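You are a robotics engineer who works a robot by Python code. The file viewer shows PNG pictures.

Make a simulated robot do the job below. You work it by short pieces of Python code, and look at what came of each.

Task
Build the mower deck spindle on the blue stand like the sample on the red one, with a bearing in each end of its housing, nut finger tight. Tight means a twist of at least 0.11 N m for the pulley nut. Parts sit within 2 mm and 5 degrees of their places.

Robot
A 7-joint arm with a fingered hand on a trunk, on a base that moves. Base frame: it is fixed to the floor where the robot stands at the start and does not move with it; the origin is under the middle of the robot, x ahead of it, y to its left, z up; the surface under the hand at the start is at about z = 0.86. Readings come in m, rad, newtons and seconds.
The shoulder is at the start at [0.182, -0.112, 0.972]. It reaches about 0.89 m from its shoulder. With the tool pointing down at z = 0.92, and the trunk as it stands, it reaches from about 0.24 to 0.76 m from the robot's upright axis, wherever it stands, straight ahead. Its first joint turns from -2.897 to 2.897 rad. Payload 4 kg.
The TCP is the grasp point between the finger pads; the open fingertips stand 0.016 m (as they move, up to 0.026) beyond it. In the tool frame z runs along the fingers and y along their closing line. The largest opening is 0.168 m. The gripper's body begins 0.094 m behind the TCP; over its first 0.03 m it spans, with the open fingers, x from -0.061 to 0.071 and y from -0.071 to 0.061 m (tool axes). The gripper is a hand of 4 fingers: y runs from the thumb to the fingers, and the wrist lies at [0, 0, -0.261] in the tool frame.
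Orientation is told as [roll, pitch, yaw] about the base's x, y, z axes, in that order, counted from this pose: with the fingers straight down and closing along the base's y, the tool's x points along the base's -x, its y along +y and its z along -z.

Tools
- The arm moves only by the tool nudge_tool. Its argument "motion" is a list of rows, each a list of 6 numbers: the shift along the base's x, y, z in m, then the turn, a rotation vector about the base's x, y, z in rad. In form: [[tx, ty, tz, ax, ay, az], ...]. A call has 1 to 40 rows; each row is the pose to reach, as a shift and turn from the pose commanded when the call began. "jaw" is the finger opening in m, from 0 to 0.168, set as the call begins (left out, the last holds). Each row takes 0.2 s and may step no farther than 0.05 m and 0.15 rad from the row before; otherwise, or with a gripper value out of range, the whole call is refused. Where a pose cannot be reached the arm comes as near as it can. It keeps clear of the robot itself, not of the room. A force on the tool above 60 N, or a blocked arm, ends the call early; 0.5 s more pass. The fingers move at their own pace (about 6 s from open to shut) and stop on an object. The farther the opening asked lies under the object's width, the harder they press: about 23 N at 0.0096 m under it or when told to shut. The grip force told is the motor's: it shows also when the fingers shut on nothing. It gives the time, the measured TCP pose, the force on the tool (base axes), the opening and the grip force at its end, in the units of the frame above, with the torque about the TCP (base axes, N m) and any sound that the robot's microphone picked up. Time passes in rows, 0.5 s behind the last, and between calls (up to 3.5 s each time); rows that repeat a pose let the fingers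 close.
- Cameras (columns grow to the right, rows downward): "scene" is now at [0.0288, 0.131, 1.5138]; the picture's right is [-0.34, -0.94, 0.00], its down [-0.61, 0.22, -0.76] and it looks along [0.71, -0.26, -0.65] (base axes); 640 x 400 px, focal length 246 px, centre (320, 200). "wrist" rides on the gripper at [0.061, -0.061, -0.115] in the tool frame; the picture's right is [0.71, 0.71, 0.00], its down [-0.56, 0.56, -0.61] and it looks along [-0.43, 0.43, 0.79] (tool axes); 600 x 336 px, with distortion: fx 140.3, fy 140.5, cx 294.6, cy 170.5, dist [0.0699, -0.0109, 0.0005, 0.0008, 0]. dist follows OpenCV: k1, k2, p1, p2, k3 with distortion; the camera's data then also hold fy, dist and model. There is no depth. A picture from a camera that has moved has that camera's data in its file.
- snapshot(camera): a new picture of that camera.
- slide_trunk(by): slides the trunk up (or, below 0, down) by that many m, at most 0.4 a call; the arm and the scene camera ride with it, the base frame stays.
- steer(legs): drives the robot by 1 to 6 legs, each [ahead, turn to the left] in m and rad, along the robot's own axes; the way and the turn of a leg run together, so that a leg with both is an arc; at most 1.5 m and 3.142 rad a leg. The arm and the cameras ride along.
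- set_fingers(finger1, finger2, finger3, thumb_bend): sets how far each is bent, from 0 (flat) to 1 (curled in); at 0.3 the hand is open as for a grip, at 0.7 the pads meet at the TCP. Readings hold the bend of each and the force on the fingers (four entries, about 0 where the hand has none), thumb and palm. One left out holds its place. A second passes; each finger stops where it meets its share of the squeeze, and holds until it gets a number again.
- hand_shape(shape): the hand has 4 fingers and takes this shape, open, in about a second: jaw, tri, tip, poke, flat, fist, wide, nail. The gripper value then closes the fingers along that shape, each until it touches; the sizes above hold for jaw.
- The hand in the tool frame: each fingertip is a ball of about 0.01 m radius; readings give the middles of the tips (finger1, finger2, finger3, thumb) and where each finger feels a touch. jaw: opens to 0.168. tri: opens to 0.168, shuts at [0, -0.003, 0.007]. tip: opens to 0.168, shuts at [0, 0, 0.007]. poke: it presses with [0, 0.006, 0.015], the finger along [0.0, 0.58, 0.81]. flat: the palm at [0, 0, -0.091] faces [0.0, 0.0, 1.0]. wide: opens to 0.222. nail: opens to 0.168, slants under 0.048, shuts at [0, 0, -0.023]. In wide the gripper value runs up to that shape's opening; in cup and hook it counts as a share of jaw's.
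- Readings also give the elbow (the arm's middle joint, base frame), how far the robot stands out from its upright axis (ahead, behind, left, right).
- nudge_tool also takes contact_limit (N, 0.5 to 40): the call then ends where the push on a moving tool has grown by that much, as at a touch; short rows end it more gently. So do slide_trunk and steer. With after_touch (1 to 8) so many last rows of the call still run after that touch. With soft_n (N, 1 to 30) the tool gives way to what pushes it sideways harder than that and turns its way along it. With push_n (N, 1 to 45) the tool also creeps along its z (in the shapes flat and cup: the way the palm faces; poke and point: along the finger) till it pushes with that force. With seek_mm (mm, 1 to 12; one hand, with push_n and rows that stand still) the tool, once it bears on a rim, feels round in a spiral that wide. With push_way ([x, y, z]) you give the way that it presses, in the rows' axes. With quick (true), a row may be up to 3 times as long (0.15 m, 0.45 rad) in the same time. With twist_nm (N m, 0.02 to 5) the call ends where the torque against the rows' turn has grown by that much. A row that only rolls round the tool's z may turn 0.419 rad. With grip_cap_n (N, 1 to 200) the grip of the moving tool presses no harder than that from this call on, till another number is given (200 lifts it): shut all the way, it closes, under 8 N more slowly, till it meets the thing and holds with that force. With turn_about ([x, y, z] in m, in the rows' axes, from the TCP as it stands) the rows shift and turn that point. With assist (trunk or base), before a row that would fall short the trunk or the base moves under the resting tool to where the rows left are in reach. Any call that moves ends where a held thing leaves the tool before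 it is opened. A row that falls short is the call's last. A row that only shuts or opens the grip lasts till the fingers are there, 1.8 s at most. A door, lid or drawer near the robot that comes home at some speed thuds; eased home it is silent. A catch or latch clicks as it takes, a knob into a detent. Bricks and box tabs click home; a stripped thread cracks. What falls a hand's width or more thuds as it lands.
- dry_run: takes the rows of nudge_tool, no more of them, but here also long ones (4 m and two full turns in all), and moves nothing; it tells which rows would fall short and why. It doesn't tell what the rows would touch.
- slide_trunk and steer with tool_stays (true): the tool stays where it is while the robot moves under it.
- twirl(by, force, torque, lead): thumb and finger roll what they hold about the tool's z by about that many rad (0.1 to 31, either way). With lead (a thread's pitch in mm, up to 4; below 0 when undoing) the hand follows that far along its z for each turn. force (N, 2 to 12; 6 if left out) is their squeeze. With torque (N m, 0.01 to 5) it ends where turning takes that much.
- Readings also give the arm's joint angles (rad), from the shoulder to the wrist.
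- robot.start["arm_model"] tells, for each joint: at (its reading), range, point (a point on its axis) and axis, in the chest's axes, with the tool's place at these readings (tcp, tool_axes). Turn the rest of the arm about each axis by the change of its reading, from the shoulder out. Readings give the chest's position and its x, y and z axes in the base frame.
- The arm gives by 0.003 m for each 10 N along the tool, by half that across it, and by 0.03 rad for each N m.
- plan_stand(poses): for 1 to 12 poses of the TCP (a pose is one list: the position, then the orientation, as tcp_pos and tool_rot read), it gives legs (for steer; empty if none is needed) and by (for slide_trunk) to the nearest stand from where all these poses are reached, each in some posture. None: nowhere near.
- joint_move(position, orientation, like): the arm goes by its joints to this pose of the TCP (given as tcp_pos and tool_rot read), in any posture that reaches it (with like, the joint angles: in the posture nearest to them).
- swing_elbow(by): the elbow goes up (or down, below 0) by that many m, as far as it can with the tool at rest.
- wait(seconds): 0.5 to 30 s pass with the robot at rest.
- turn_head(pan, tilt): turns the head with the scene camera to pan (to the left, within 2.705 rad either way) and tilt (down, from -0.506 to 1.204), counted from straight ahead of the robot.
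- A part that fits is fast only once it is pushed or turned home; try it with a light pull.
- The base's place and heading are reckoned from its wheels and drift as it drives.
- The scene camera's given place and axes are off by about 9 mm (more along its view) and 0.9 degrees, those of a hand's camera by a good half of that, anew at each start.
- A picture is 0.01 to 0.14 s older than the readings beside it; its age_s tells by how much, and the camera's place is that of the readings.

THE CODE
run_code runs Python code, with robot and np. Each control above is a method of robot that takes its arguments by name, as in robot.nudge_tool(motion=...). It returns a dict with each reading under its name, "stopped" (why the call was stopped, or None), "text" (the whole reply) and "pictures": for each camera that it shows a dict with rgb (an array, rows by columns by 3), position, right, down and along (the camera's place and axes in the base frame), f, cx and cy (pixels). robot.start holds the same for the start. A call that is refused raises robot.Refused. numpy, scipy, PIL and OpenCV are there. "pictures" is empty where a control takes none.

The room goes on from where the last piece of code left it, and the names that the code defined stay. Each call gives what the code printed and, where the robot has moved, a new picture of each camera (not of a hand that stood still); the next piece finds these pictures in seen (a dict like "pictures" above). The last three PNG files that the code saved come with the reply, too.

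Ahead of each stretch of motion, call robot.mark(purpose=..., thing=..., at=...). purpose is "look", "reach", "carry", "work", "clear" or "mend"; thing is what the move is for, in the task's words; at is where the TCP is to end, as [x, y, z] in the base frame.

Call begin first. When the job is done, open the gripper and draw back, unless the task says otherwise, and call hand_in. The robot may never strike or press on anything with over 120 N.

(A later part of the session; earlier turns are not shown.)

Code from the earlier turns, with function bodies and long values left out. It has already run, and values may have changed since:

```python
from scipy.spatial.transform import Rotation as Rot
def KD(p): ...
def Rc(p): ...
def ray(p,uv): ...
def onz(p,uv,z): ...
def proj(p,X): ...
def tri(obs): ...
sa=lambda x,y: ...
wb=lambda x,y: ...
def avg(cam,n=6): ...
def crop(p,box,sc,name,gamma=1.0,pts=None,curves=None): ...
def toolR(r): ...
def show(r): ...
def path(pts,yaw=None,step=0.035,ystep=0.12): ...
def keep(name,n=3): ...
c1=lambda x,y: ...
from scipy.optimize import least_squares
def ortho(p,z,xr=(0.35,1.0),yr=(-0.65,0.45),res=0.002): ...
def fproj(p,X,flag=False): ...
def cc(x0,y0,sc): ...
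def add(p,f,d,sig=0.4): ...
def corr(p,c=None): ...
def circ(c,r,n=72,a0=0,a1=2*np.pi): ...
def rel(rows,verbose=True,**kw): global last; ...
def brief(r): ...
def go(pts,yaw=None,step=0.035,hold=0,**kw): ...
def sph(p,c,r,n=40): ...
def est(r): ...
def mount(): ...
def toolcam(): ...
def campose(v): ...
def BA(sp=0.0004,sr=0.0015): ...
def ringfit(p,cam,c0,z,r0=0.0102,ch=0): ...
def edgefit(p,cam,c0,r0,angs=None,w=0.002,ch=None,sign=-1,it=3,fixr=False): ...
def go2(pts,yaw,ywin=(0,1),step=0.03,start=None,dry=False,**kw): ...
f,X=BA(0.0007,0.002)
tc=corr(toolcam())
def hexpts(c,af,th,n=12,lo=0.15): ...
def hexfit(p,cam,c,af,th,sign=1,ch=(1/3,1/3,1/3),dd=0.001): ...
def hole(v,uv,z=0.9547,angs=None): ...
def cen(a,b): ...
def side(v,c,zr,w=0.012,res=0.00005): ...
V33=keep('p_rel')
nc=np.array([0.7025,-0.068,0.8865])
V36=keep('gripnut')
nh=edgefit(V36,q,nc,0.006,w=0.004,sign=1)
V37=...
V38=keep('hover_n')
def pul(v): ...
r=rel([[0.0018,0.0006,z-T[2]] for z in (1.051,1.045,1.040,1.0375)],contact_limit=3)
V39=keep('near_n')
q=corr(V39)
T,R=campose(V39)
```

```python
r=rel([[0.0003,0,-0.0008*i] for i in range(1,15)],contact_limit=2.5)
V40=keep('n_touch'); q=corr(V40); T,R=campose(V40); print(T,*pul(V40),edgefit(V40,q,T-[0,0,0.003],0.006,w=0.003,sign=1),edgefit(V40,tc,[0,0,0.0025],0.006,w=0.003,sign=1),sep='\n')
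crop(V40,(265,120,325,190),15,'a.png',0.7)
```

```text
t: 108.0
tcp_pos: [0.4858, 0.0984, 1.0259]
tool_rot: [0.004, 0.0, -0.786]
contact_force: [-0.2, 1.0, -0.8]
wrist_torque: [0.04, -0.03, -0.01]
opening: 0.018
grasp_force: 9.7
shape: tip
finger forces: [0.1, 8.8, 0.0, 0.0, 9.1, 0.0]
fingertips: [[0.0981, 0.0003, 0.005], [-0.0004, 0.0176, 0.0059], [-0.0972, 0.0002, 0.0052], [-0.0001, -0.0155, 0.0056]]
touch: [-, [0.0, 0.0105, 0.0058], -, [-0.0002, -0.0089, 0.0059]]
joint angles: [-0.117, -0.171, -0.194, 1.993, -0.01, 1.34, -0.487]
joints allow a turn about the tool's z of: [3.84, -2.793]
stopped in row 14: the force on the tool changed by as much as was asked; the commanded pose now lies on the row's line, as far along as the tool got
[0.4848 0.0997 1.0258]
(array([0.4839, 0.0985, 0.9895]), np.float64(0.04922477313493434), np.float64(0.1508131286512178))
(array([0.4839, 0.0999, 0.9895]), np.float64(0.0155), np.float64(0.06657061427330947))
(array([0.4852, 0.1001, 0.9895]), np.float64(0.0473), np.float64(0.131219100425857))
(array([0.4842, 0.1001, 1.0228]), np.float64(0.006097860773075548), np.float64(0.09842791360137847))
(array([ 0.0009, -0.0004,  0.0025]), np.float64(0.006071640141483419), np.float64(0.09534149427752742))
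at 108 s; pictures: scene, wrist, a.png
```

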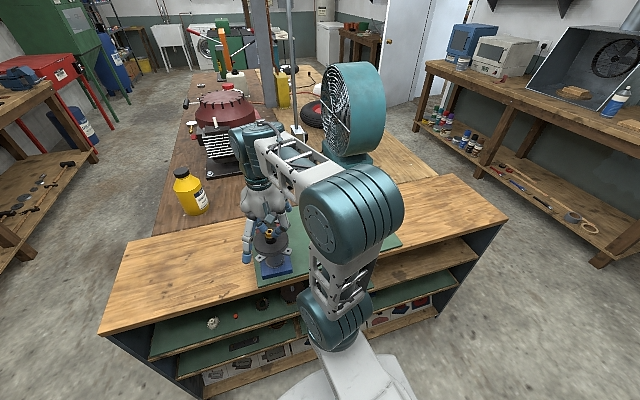

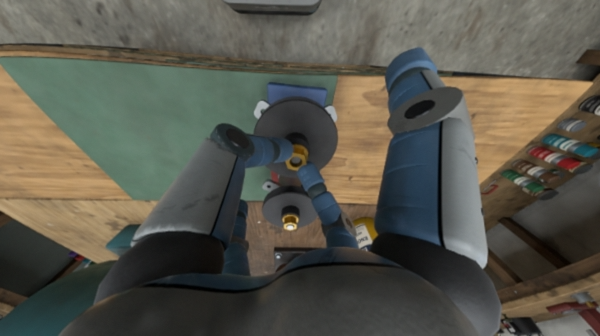

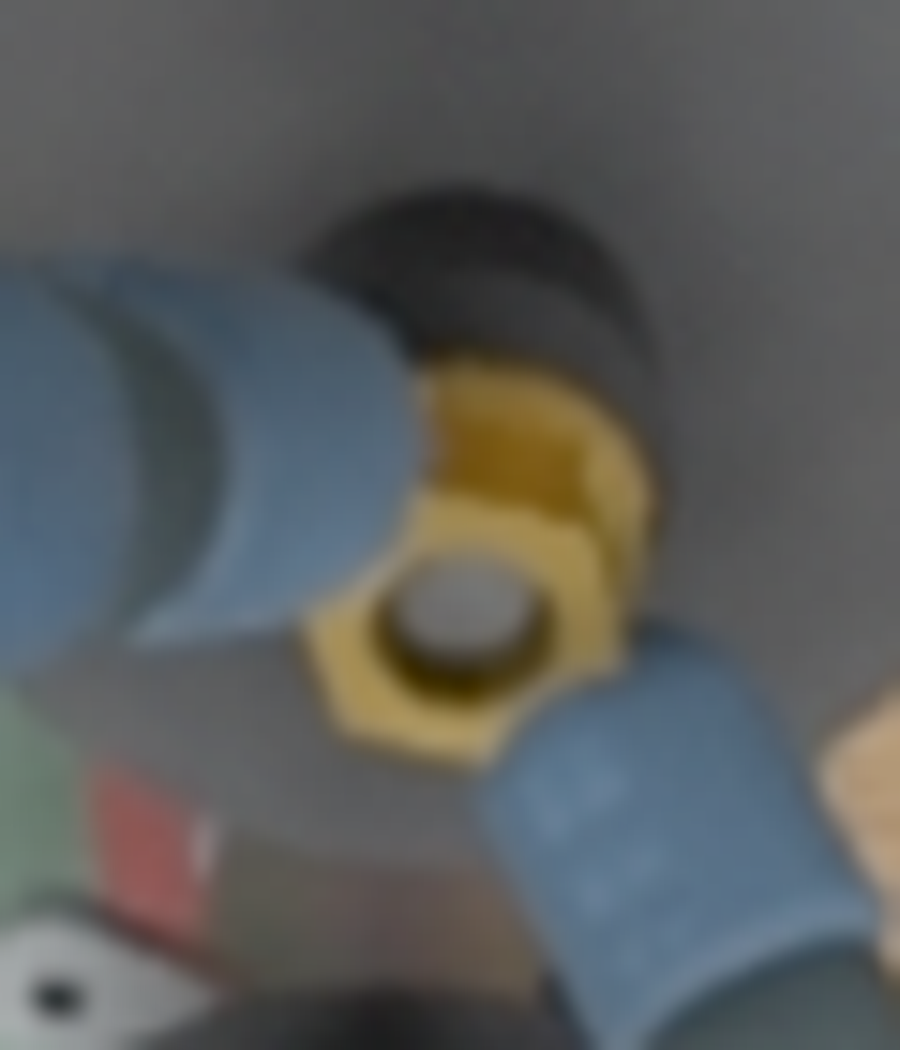

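```python
robot.mark(purpose='work',thing='pulley nut',at=[0.485,0.099,1.019])
last=r=robot.twirl(by=6.3,force=5,torque=0.14,lead=1.75); print(brief(r))
V41=keep('tw1'); q=corr(V41); T,R=campose(V41); print(T)
for z in (1.019,1.021,1.023): print(edgefit(V41,q,[0.4845,0.1,z],0.006,w=0.002,sign=1,ch=[1,0,-1]),edgefit(V40,corr(V40),[0.4845,0.1,z],0.006,w=0.002,sign=1,ch=[1,0,-1]))
crop(V41,(265,120,325,190),15,'a.png',0.7)
```

```text
t: 124.7
tcp_pos: [0.4853, 0.0994, 1.0246]
tool_rot: [-0.004, -0.007, 2.337]
contact_force: [-0.1, -0.3, 1.0]
mean force: [0.09, -0.44, 0.04]
wrist_torque: [-0.03, 0.02, 0.0]
opening: 0.026
grasp_force: 0.1
shape: tip
finger forces: [0.0, 0.0, 0.0, 0.1, 0.0, 0.0]
fingertips: [[0.1231, 0.0001, -0.0122], [0.0, 0.0222, 0.007], [-0.1229, -0.0003, -0.0122], [0.0004, -0.0233, 0.0069]]
joint angles: [-0.588, 0.578, -0.134, 1.939, -0.028, 1.339, 2.412]
fingers rolled: 6.301
strokes: 3
[0.4876 0.1004 1.025 ]
(array([0.487 , 0.1016, 1.019 ]), np.float64(0.005905096280471415), np.float64(0.06551425312861228)) (array([0.4864, 0.1001, 1.019 ]), np.float64(0.005695492017184144), np.float64(0.1980037109331344))
(array([0.4883, 0.1016, 1.021 ]), np.float64(0.005805209750998535), np.float64(0.0646136869671128)) (array([0.485 , 0.1001, 1.021 ]), np.float64(0.005596758591610634), np.float64(0.19531789750231074))
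(array([0.4897, 0.1015, 1.023 ]), np.float64(0.005712984807574688), np.float64(0.06297701726144322)) (array([0.4837, 0.1001, 1.023 ]), np.float64(0.0054988600491638765), np.float64(0.1963469345362132))
at 125 s; pictures: scene, wrist, a.png
```

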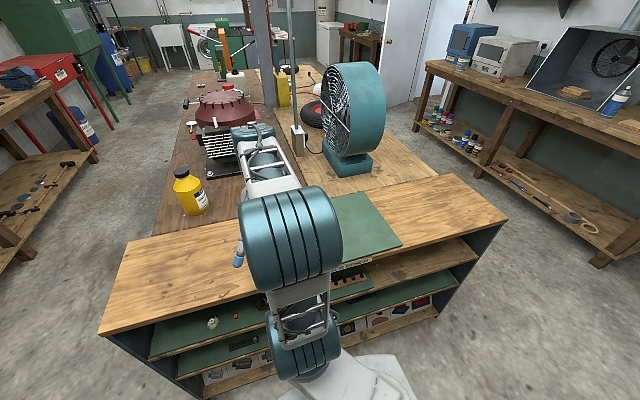

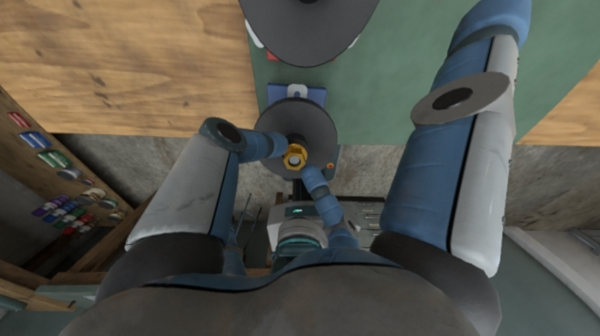

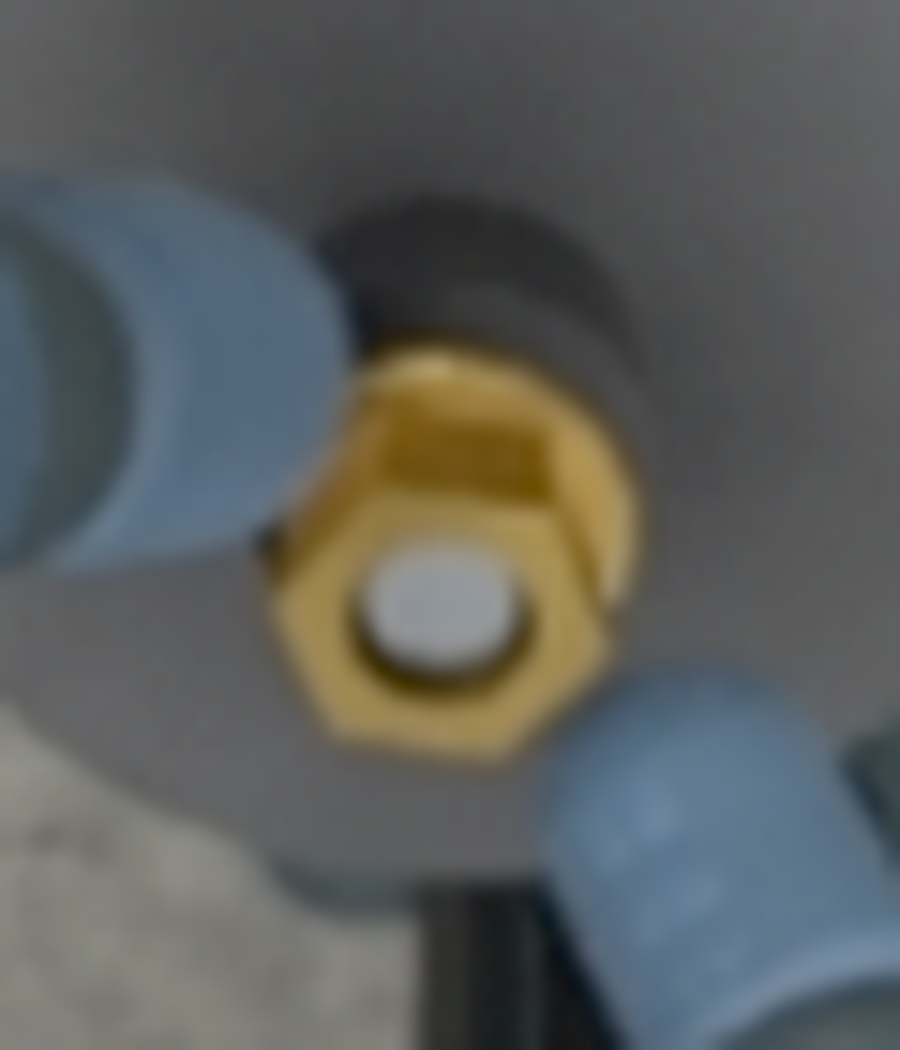

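```python
robot.mark(purpose='work',thing='pulley nut',at=[0.485,0.100,1.021])
r=rel([[0,0.001,-0.0008]],grip_cap_n=200,verbose=False)
last=r=robot.twirl(by=17,force=8,torque=0.18,lead=1.75); print(brief(r))
V42=keep('tw2'); q=corr(V42); T,R=campose(V42); print(T)
crop(V42,(265,120,325,190),15,'a.png',0.7)
```

```text
t: 193.1
tcp_pos: [0.4859, 0.1006, 1.02]
tool_rot: [0.01, -0.013, -0.265]
contact_force: [0.4, -0.3, 0.3]
mean force: [-1.07, 0.99, -0.11]
wrist_torque: [-0.01, 0.01, -0.02]
opening: 0.0469
grasp_force: 0.0
shape: tip
finger forces: [0.0, 0.1, 0.1, 0.0, 0.0, 0.1]
fingertips: [[0.1236, 0.0003, -0.0118], [0.0001, 0.0322, 0.0058], [-0.1273, 0.0003, -0.0159], [0.0001, -0.0313, 0.0058]]
joint angles: [-0.019, -0.337, -0.187, 2.007, 0.0, 1.304, -0.951]
fingers rolled: 9.18
strokes: 10
stopped: the twist at the wrist rose to the torque asked for
[0.4859 0.0999 1.0191]
at 193 s; pictures: scene, wrist, a.png
```

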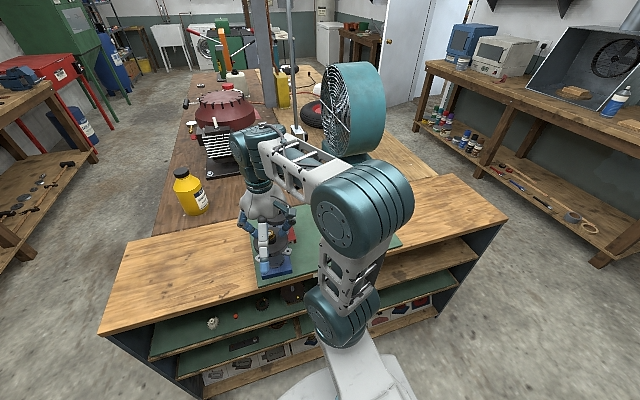

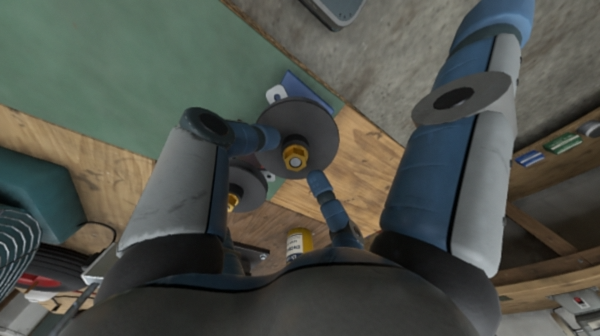

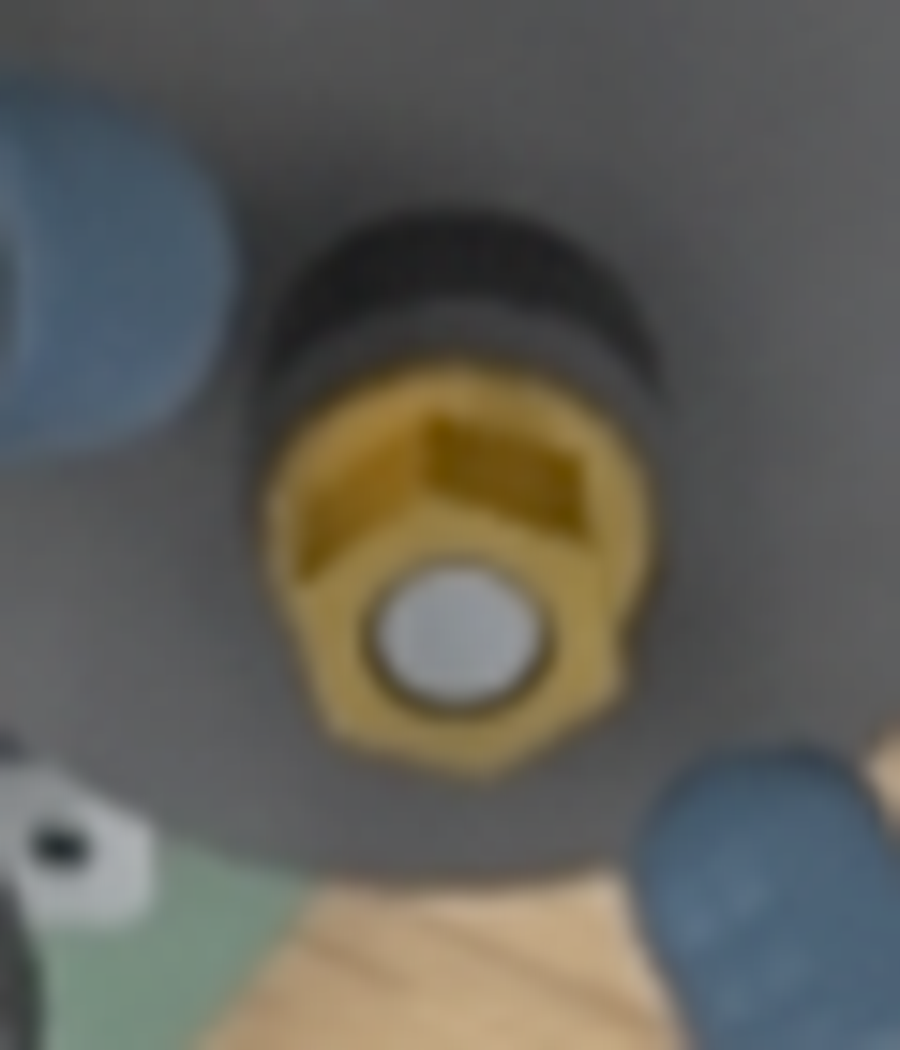

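```python
def protr(v,c0=(0.486,0.1)):
    q=corr(v)
    s_=edgefit(v,q,[c0[0],c0[1],1.0177],0.0052,w=0.0015,ch=[0,0,1])
    best=None
    for th in (0,15,30,45):
        h=hexfit(v,q,[s_[0][0],s_[0][1],1.0172],0.019,th,sign=-1,ch=(1,0.5,-0.3))
        if best is None or h[1]<best[1]: best=h
    hc_=np.r_[best[0][:2]/1e3,1.0172]; o=q['position']; d=hc_-o
    t=np.dot(s_[0][:2]-o[:2],d[:2])/np.dot(d[:2],d[:2]); P=o+t*d
    return dict(shaft=s_[0],nut=P,protrusion_mm=round((1.0177-P[2])*1e3,2),ang=round(best[0][3]%60,1),af=round(best[0][2],2))
print(protr(V41,(0.4865,0.1015)),protr(V42),sep='\n')
crop(V42,(205,70,365,220),7,'a.png',0.7,curves=[fproj(q,circ([0.6157,0.0957,0.9895],0.0475))],pts=fproj(q,np.array([X['bmm'],X['bmp'],X['st']])))
crop(V41,(220,0,400,130),7,'b.png',0.7,curves=[fproj(corr(V41),circ([0.6157,0.0957,0.9895],0.0475))])
```

```text
{'shaft': array([0.4873, 0.1016, 1.0177]), 'nut': array([0.4873, 0.1016, 1.0206]), 'protrusion_mm': np.float64(-2.93), 'ang': np.float64(20.1), 'af': np.float64(20.01)}
{'shaft': array([0.4849, 0.0993, 1.0177]), 'nut': array([0.4849, 0.0993, 1.0185]), 'protrusion_mm': np.float64(-0.84), 'ang': np.float64(41.5), 'af': np.float64(19.43)}
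at 193 s; pictures: a.png, b.png
```

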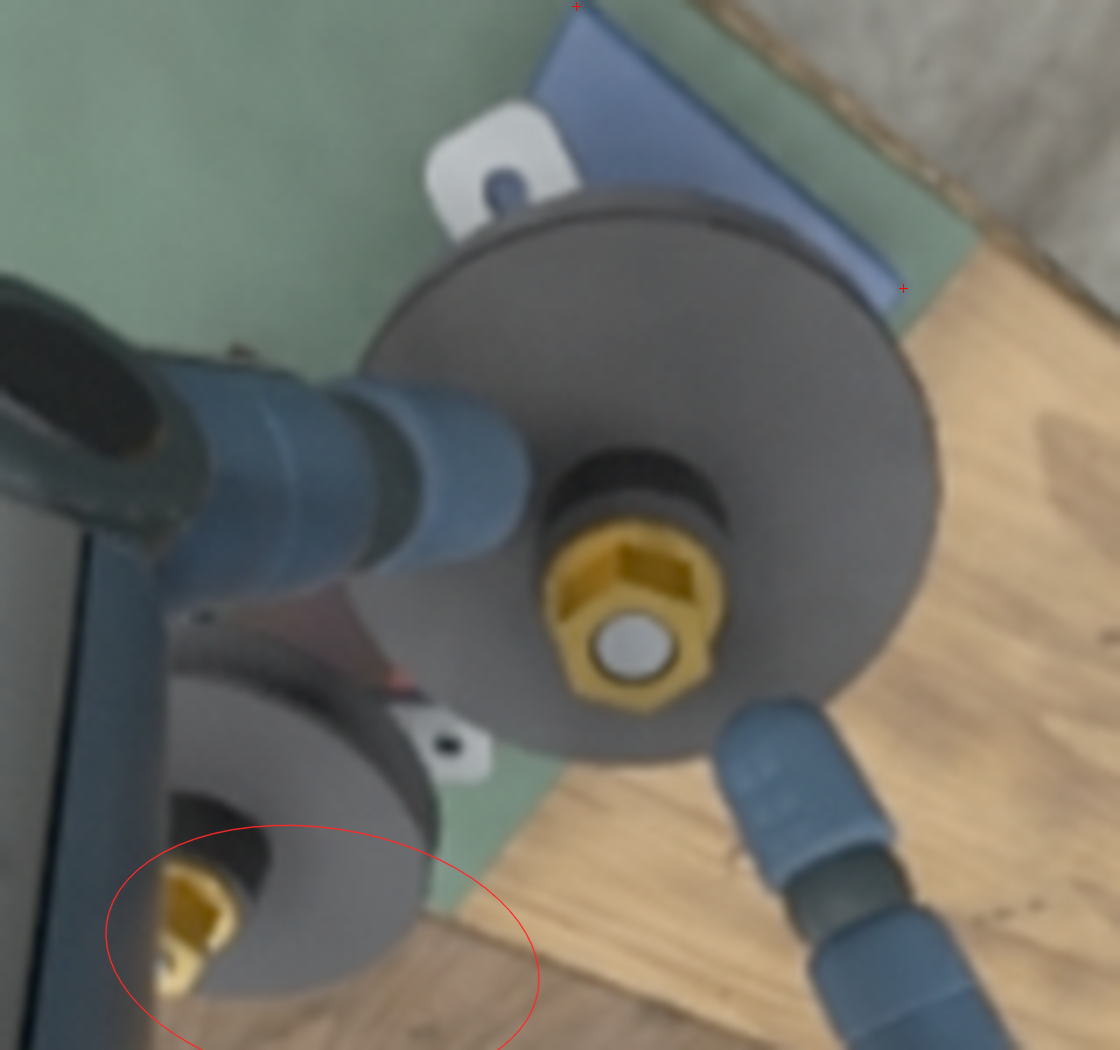

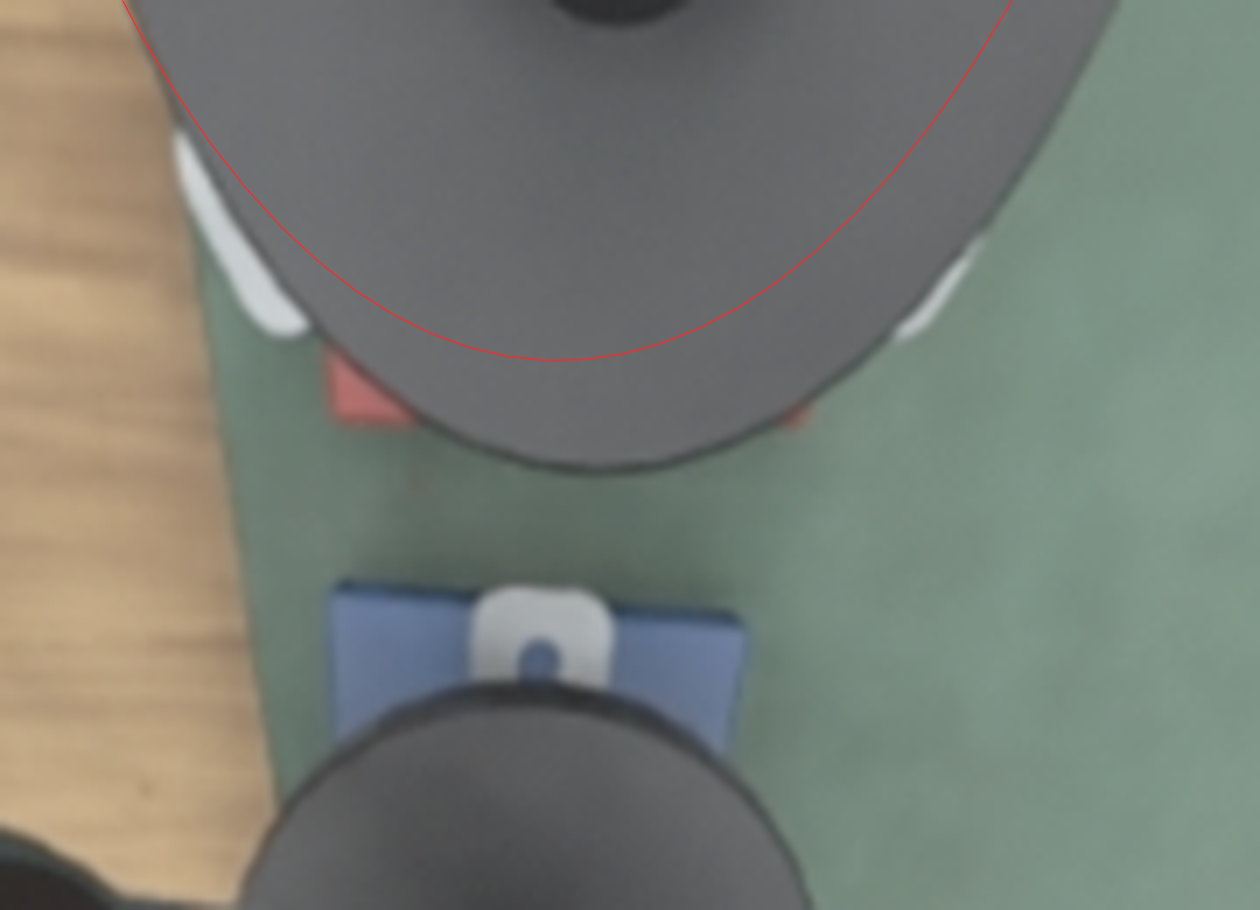

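```python
c7=cc(205,70,7)
pts=np.array([onz(q,c7(*p),0.9895) for p in [(180,675),(260,685),(340,725),(400,785),(430,860),(405,940),(340,985),(260,1000)]])
o=least_squares(lambda x:np.linalg.norm(pts[:,:2]-x[:2],axis=1)-0.0475,[0.6,0.06]); print('sample centre',o.x,o.fun,np.linalg.norm(o.x-X['st'][:2]))
print('top',onz(q,c7(160,968),1.0177),'ears',onz(q,c7(447,745),0.9547),onz(q,c7(205,617),0.9547))
for p in ((447,745),(205,617)): print(np.degrees(np.arctan2(*(onz(q,c7(*p),0.9547)[:2]-o.x)[::-1])))
print('V41',onz(corr(V41),cc(220,0,7)(335,422),0.8925),onz(corr(V41),cc(220,0,7)(805,428),0.8925),X['rmp'],X['rmm'])
S42=avg('scene',3); crop(S42,(225,165,345,295),8,'b.png',0.8)
crop(V42,(190,140,330,280),8,'a.png',0.6)
```

```text
sample centre [0.5918 0.0598] [-0.0007  0.0016  0.0014 -0.     -0.0011 -0.0009  0.0007  0.0017] 0.042947476096791656
top [0.5888 0.062  1.0177] ears [0.5698 0.0987 0.9547] [0.5625 0.0411 0.9547]
119.4921882622278
-147.51771275722894
V41 [0.5622 0.1368 0.8925] [0.5599 0.0479 0.8925] [0.5729 0.1405 0.8929] [0.57   0.053  0.8925]
at 193 s; pictures: b.png, a.png
```

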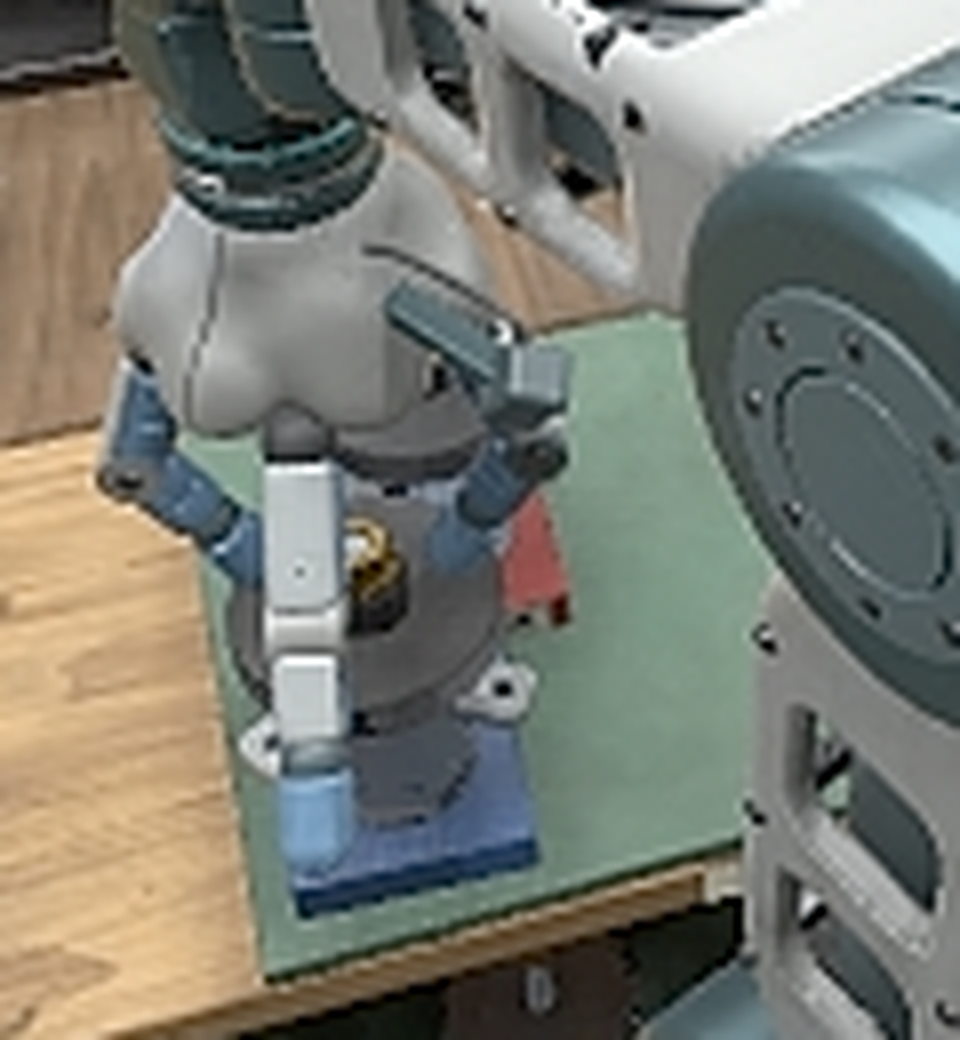

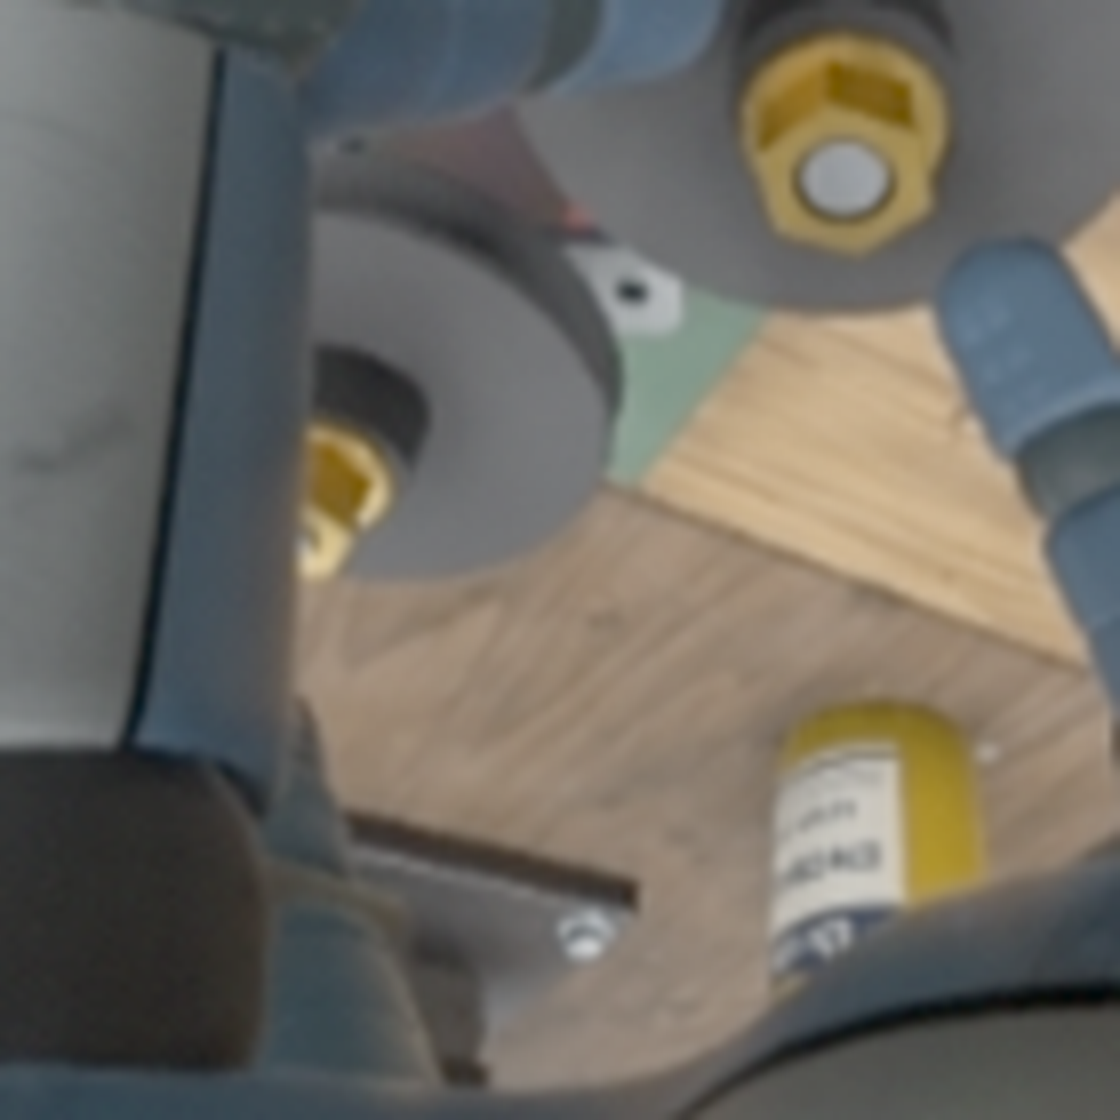

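```python
robot.mark(purpose='mend',thing='sample on the red stand',at=[0.591,0.061,0.989])
rr=np.array(last['tool_rot']); Rfix=(Rot.from_euler('z',rr[2])*Rot.from_euler('xyz',rr).inv()).as_rotvec(); print(Rfix)
r=rel([[0,0,0.008],[0,0,0.022]+list(Rfix*.4),[0,0,0.034]+list(Rfix*.8),[0,0,0.04]+list(Rfix*.8)],verbose=False); print(r['tcp_pos'],r['tool_rot'],r['stopped'])
last=r=robot.hand_shape(shape='jaw'); print(r['tcp_pos'],r['tool_rot'],r['contact_force'])
r=go2([[0.55,0.076,1.06],[0.591,0.061,1.05]],np.radians(30),step=0.025,start=r['tcp_pos'],jaw=0.11)
V43=keep('abovesample'); q=corr(V43); T,R=campose(V43); print(T)
crop(V43,(210,70,430,220),6,'a.png',0.7)
```

```text
[-0.0062  0.0152 -0.0001]
[0.4859, 0.1, 1.0593] [0.0, -0.005, -0.264] None
[0.486, 0.1, 1.059] [0.0, -0.005, -0.264] [-0.3, -0.4, -0.1]
t: 197.5
tcp_pos: [0.5913, 0.0612, 1.0498]
tool_rot: [0.002, -0.001, 0.526]
contact_force: [-0.3, -0.5, 0.4]
wrist_torque: [0.05, 0.0, -0.01]
opening: 0.1102
grasp_force: 0.1
shape: jaw
finger forces: [0.0, 0.0, 0.1, 0.0, 0.1, 0.0]
fingertips: [[0.0644, -0.0001, 0.0069], [-0.0002, 0.0652, 0.0068], [-0.0639, 0.0004, 0.0069], [0.0002, -0.0665, 0.0071]]
joint angles: [0.152, -0.377, 0.206, 1.459, -0.014, 1.478, -1.857]
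joints allow a turn about the tool's z of: [5.061, -2.269]
[0.592  0.0614 1.0494]
at 198 s; pictures: scene, wrist, a.png
```

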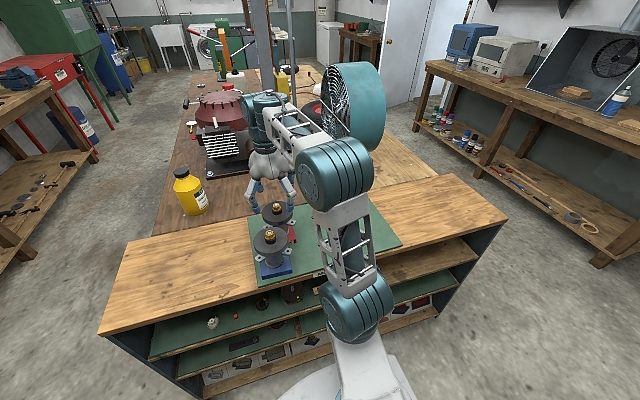

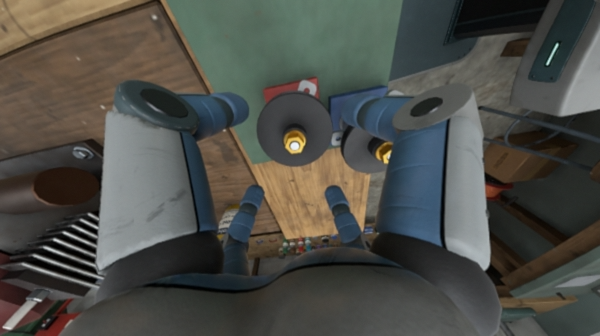

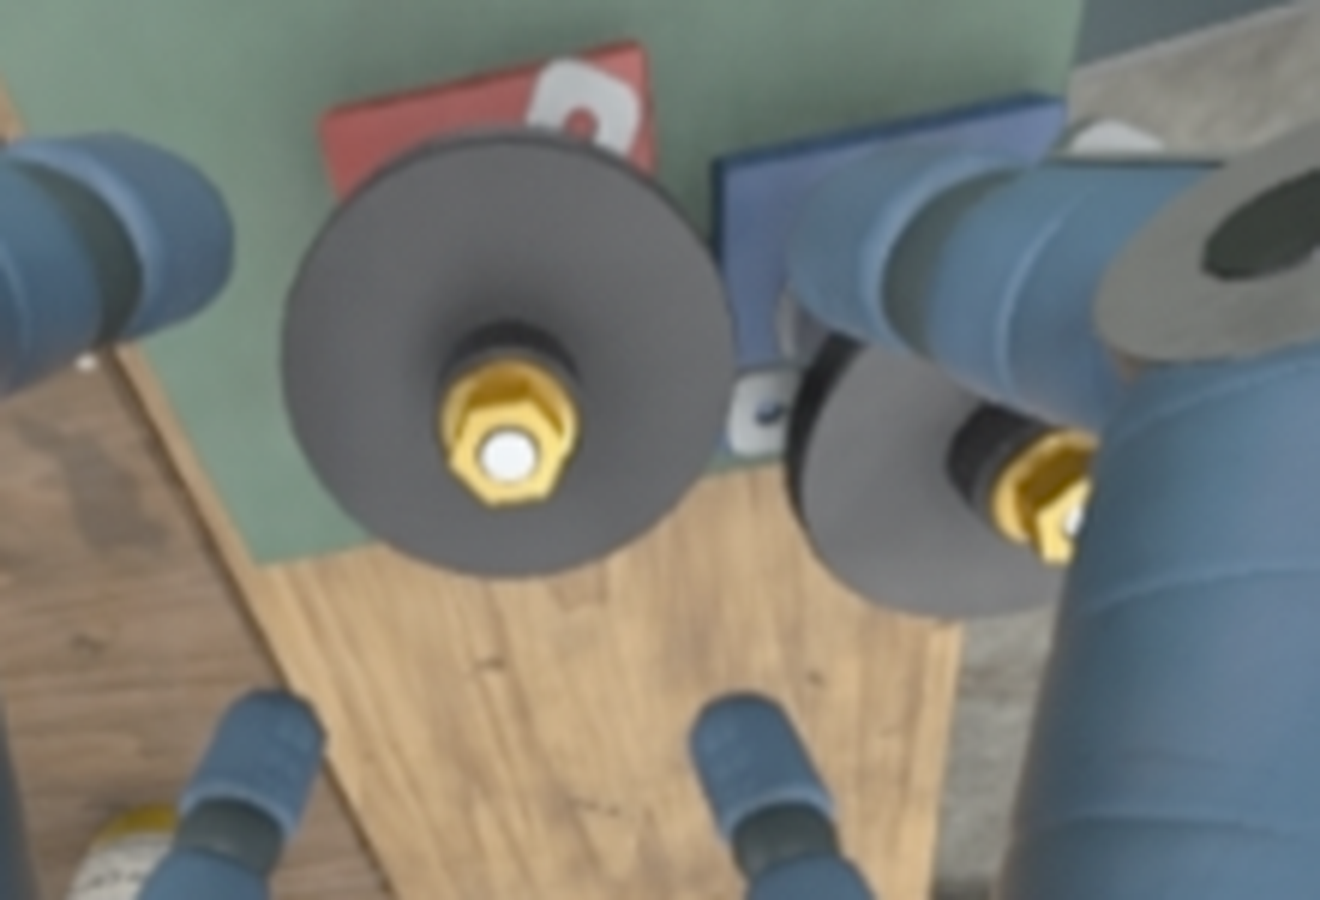

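```python
c6=cc(210,70,6)
ps=protr(V43,onz(q,c6(508,455),1.0177)); print(ps)
a_,b_=onz(q,c6(322,122),0.8925),onz(q,c6(645,48),0.8925); print(a_,b_,np.degrees(np.arctan2(*(a_-b_)[1::-1])),np.degrees(np.arctan2(*(X['rpm']-X['rmm'])[1::-1])))
sc=ps['shaft']
r=go2([[sc[0],sc[1],1.02],[sc[0],sc[1],0.9882]],last['tool_rot'][2],step=0.014,start=T,verbose=False); print(r['tcp_pos'],r['contact_force'],r['finger forces'])
V44=keep('atsample'); q=corr(V44); T,R=campose(V44); ps2=protr(V44,sc); print(T,ps2)
e=ps2['shaft']-T
if np.abs(e[:2]).max()<0.004:
    r=rel([[e[0],e[1],0.9878-T[2]]]*5,jaw=0.073)
    V45=keep('gripsample'); print(campose(V45)[0]); crop(V45,(210,70,430,220),6,'a.png',0.7)
```

```text
{'shaft': array([0.5921, 0.0588, 1.0177]), 'nut': array([0.592 , 0.0589, 1.0169]), 'protrusion_mm': np.float64(0.77), 'ang': np.float64(53.8), 'af': np.float64(19.32)}
[0.633  0.0128 0.8925] [0.5452 0.0186 0.8925] -3.7496081678827986 -1.025292447871903
[0.5906, 0.058, 0.9889] [-0.2, -0.1, 0.3] [0.1, 0.0, 0.0, 0.1, 0.0, 0.0]
[0.5922 0.0587 0.988 ] {'shaft': array([0.5917, 0.0583, 1.0177]), 'nut': array([0.5917, 0.0583, 1.0164]), 'protrusion_mm': np.float64(1.28), 'ang': np.float64(56.0), 'af': np.float64(19.2)}
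t: 201.4
tcp_pos: [0.5907, 0.058, 0.9886]
tool_rot: [0.003, 0.003, 0.529]
contact_force: [-1.2, -0.1, -0.6]
mean force: [-0.36, -0.48, -0.06]
wrist_torque: [0.03, 0.01, 0.15]
opening: 0.0881
grasp_force: 22.9
shape: jaw
finger forces: [19.1, 19.6, 18.9, 0.1, 20.6, 0.0]
fingertips: [[0.0542, -0.0005, 0.007], [-0.0002, 0.054, 0.0073], [-0.0532, -0.0001, 0.0068], [-0.0004, -0.0528, 0.0063]]
touch: [[0.0486, 0.0013, 0.0062], [-0.0009, 0.0477, 0.007], [-0.0462, 0.0, 0.0062], [0.0013, -0.047, 0.0062]]
joint angles: [0.178, -0.41, 0.23, 1.642, -0.005, 1.271, -1.862]
joints allow a turn about the tool's z of: [5.061, -1.222]
[0.5925 0.059  0.9878]
at 201 s; pictures: scene, wrist, a.png
```

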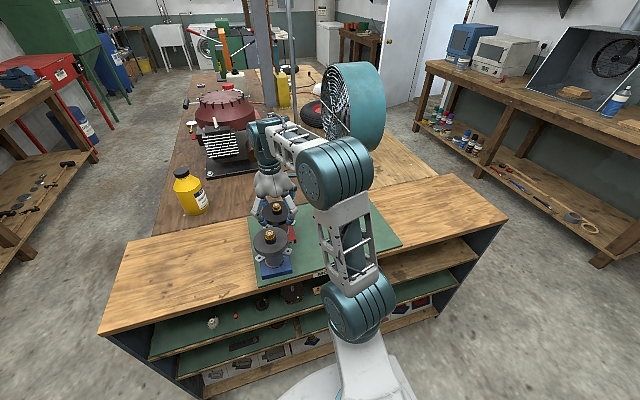

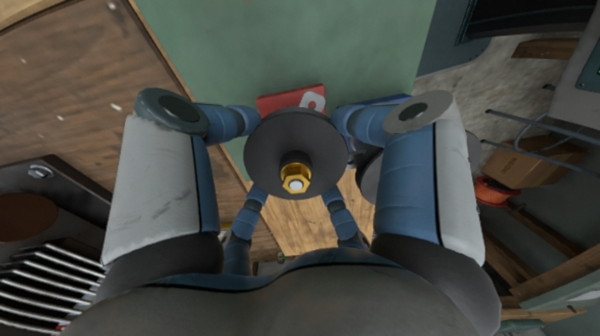

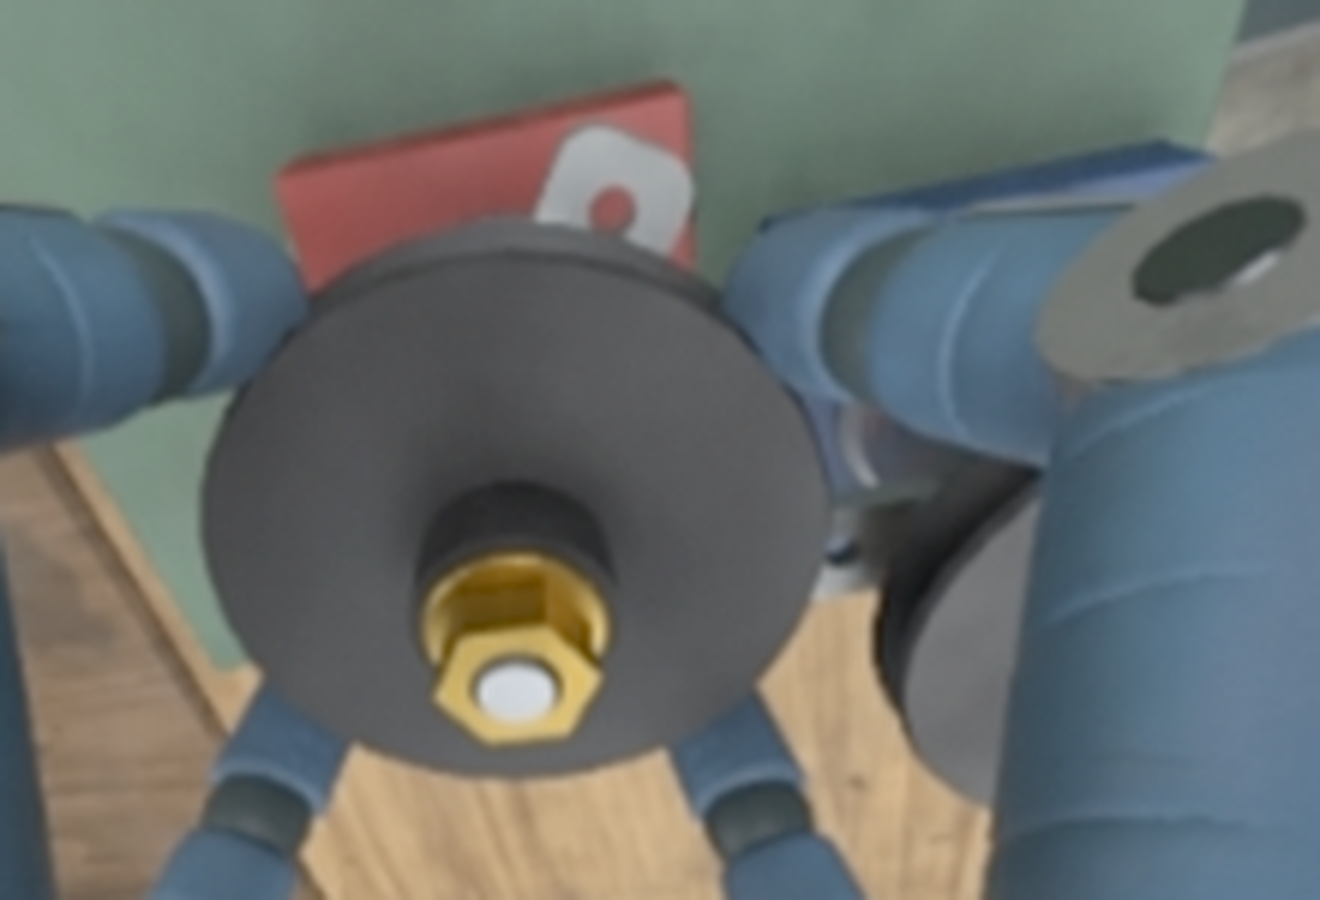

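```python
robot.mark(purpose='mend',thing='sample on the red stand',at=[0.6157,0.0957,0.988])
r=rel([[0,0,0.002],[0,0,0.005],[0,0,0.008],[0,0,0.009]])
V46=keep('liftsample'); print(campose(V46)[0]); crop(V46,(210,70,430,220),6,'a.png',0.7)
```

```text
t: 202.7
tcp_pos: [0.5914, 0.0583, 0.9898]
tool_rot: [0.002, 0.002, 0.525]
contact_force: [0.2, 0.4, -26.1]
wrist_torque: [0.0, -0.05, -0.01]
opening: 0.088
grasp_force: 22.8
shape: jaw
finger forces: [19.0, 19.2, 18.7, 0.1, 20.0, 0.0]
fingertips: [[0.0542, -0.0005, 0.007], [-0.0002, 0.054, 0.0073], [-0.0532, -0.0001, 0.0068], [-0.0004, -0.0528, 0.0063]]
touch: [[0.0476, 0.0011, 0.0069], [-0.0014, 0.0479, 0.0069], [-0.0471, -0.0015, 0.0072], [0.0006, -0.0468, 0.0061]]
joint angles: [0.178, -0.41, 0.222, 1.639, -0.003, 1.281, -1.859]
joints allow a turn about the tool's z of: [5.061, -1.222]
[0.5913 0.0584 0.9903]
at 203 s; pictures: scene, wrist, a.png
```

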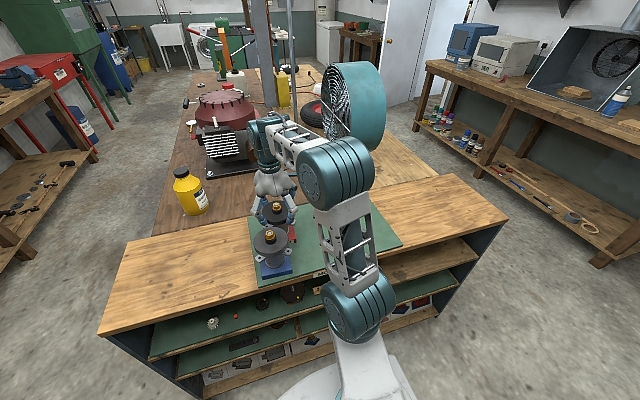

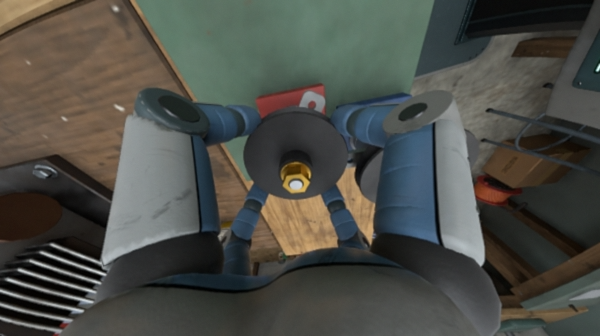

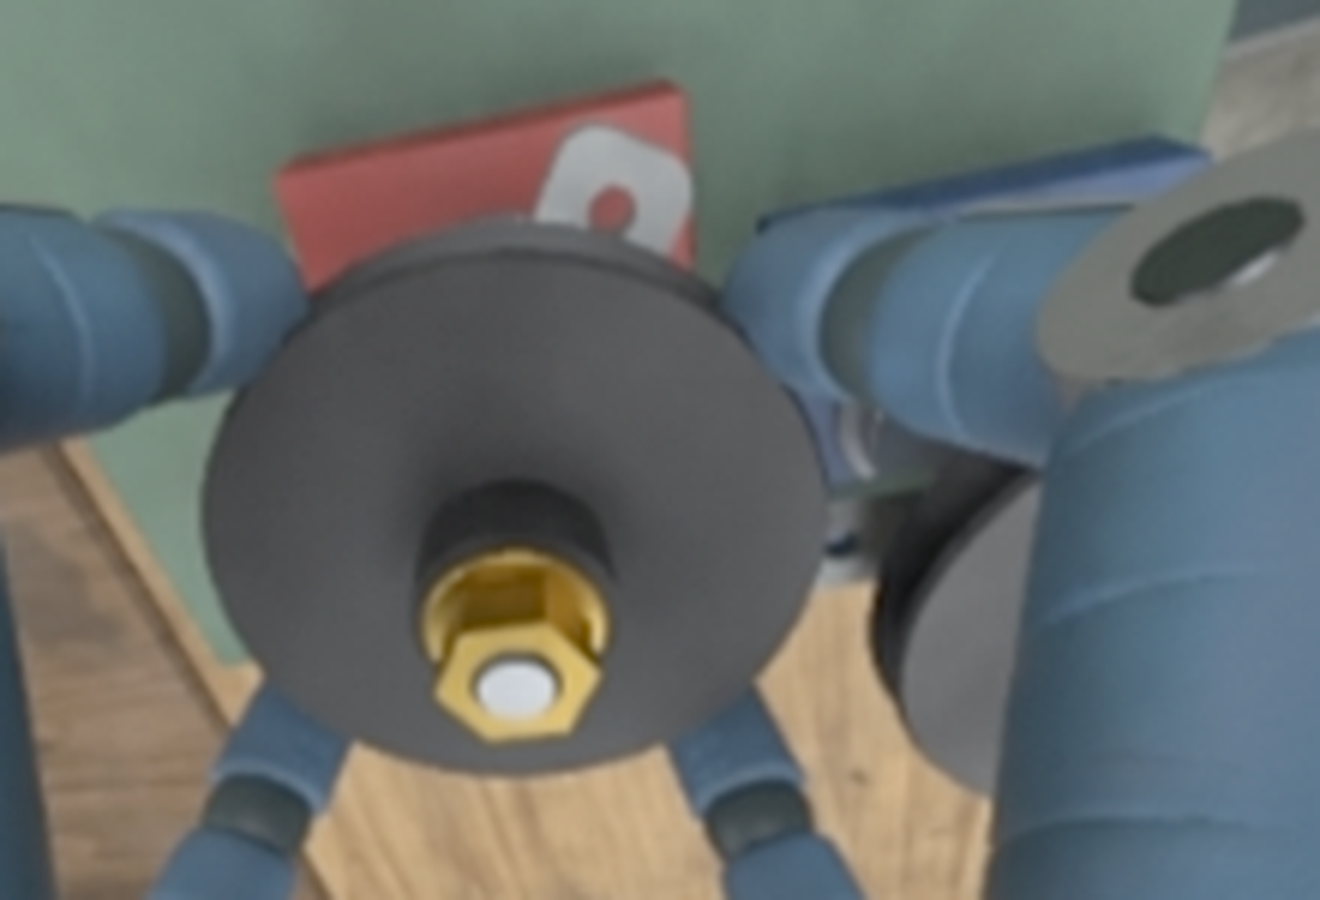

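```python
dx,dy,da=0.6157-0.5911,0.0957-0.0581,np.radians(2.7)
rows=[[0,0,0.002,0,0,0]]+[[dx*k,dy*k,0.003,0,0,da*k] for k in (0.06,0.2,0.4,0.6,0.8,0.94,1)]+[[dx,dy,z,0,0,da] for z in (0.001,-0.001,-0.003,-0.006,-0.0085)]
r=rel(rows)
V47=keep('setsample'); q=corr(V47); T,R=campose(V47); print(T,protr(V47,T))
crop(V47,(210,70,430,220),6,'a.png',0.7,pts=fproj(q,np.array([X['rmm'],X['rpm'],X['st'],X['bmm'],X['mpp']])))
```

```text
t: 206.4
tcp_pos: [0.6165, 0.0972, 0.9898]
tool_rot: [0.001, 0.0, 0.57]
contact_force: [-1.8, -0.8, -25.1]
wrist_torque: [-0.01, 0.0, 0.02]
opening: 0.088
grasp_force: 22.6
shape: jaw
finger forces: [19.4, 19.3, 19.0, 0.0, 19.9, 0.0]
fingertips: [[0.0542, -0.0005, 0.007], [-0.0002, 0.054, 0.0073], [-0.0532, -0.0001, 0.0068], [-0.0004, -0.0528, 0.0063]]
touch: [[0.0476, -0.0003, 0.0067], [-0.0008, 0.0479, 0.0073], [-0.0465, -0.0014, 0.0065], [0.0004, -0.0466, 0.0062]]
joint angles: [0.113, -0.398, 0.332, 1.492, -0.009, 1.319, -1.848]
joints allow a turn about the tool's z of: [5.061, -1.222]
[0.6151 0.0956 0.9902] {'shaft': array([0.6149, 0.0968, 1.0177]), 'nut': array([0.6149, 0.0968, 1.0164]), 'protrusion_mm': np.float64(1.27), 'ang': np.float64(58.1), 'af': np.float64(19.5)}
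at 206 s; pictures: scene, wrist, a.png
```

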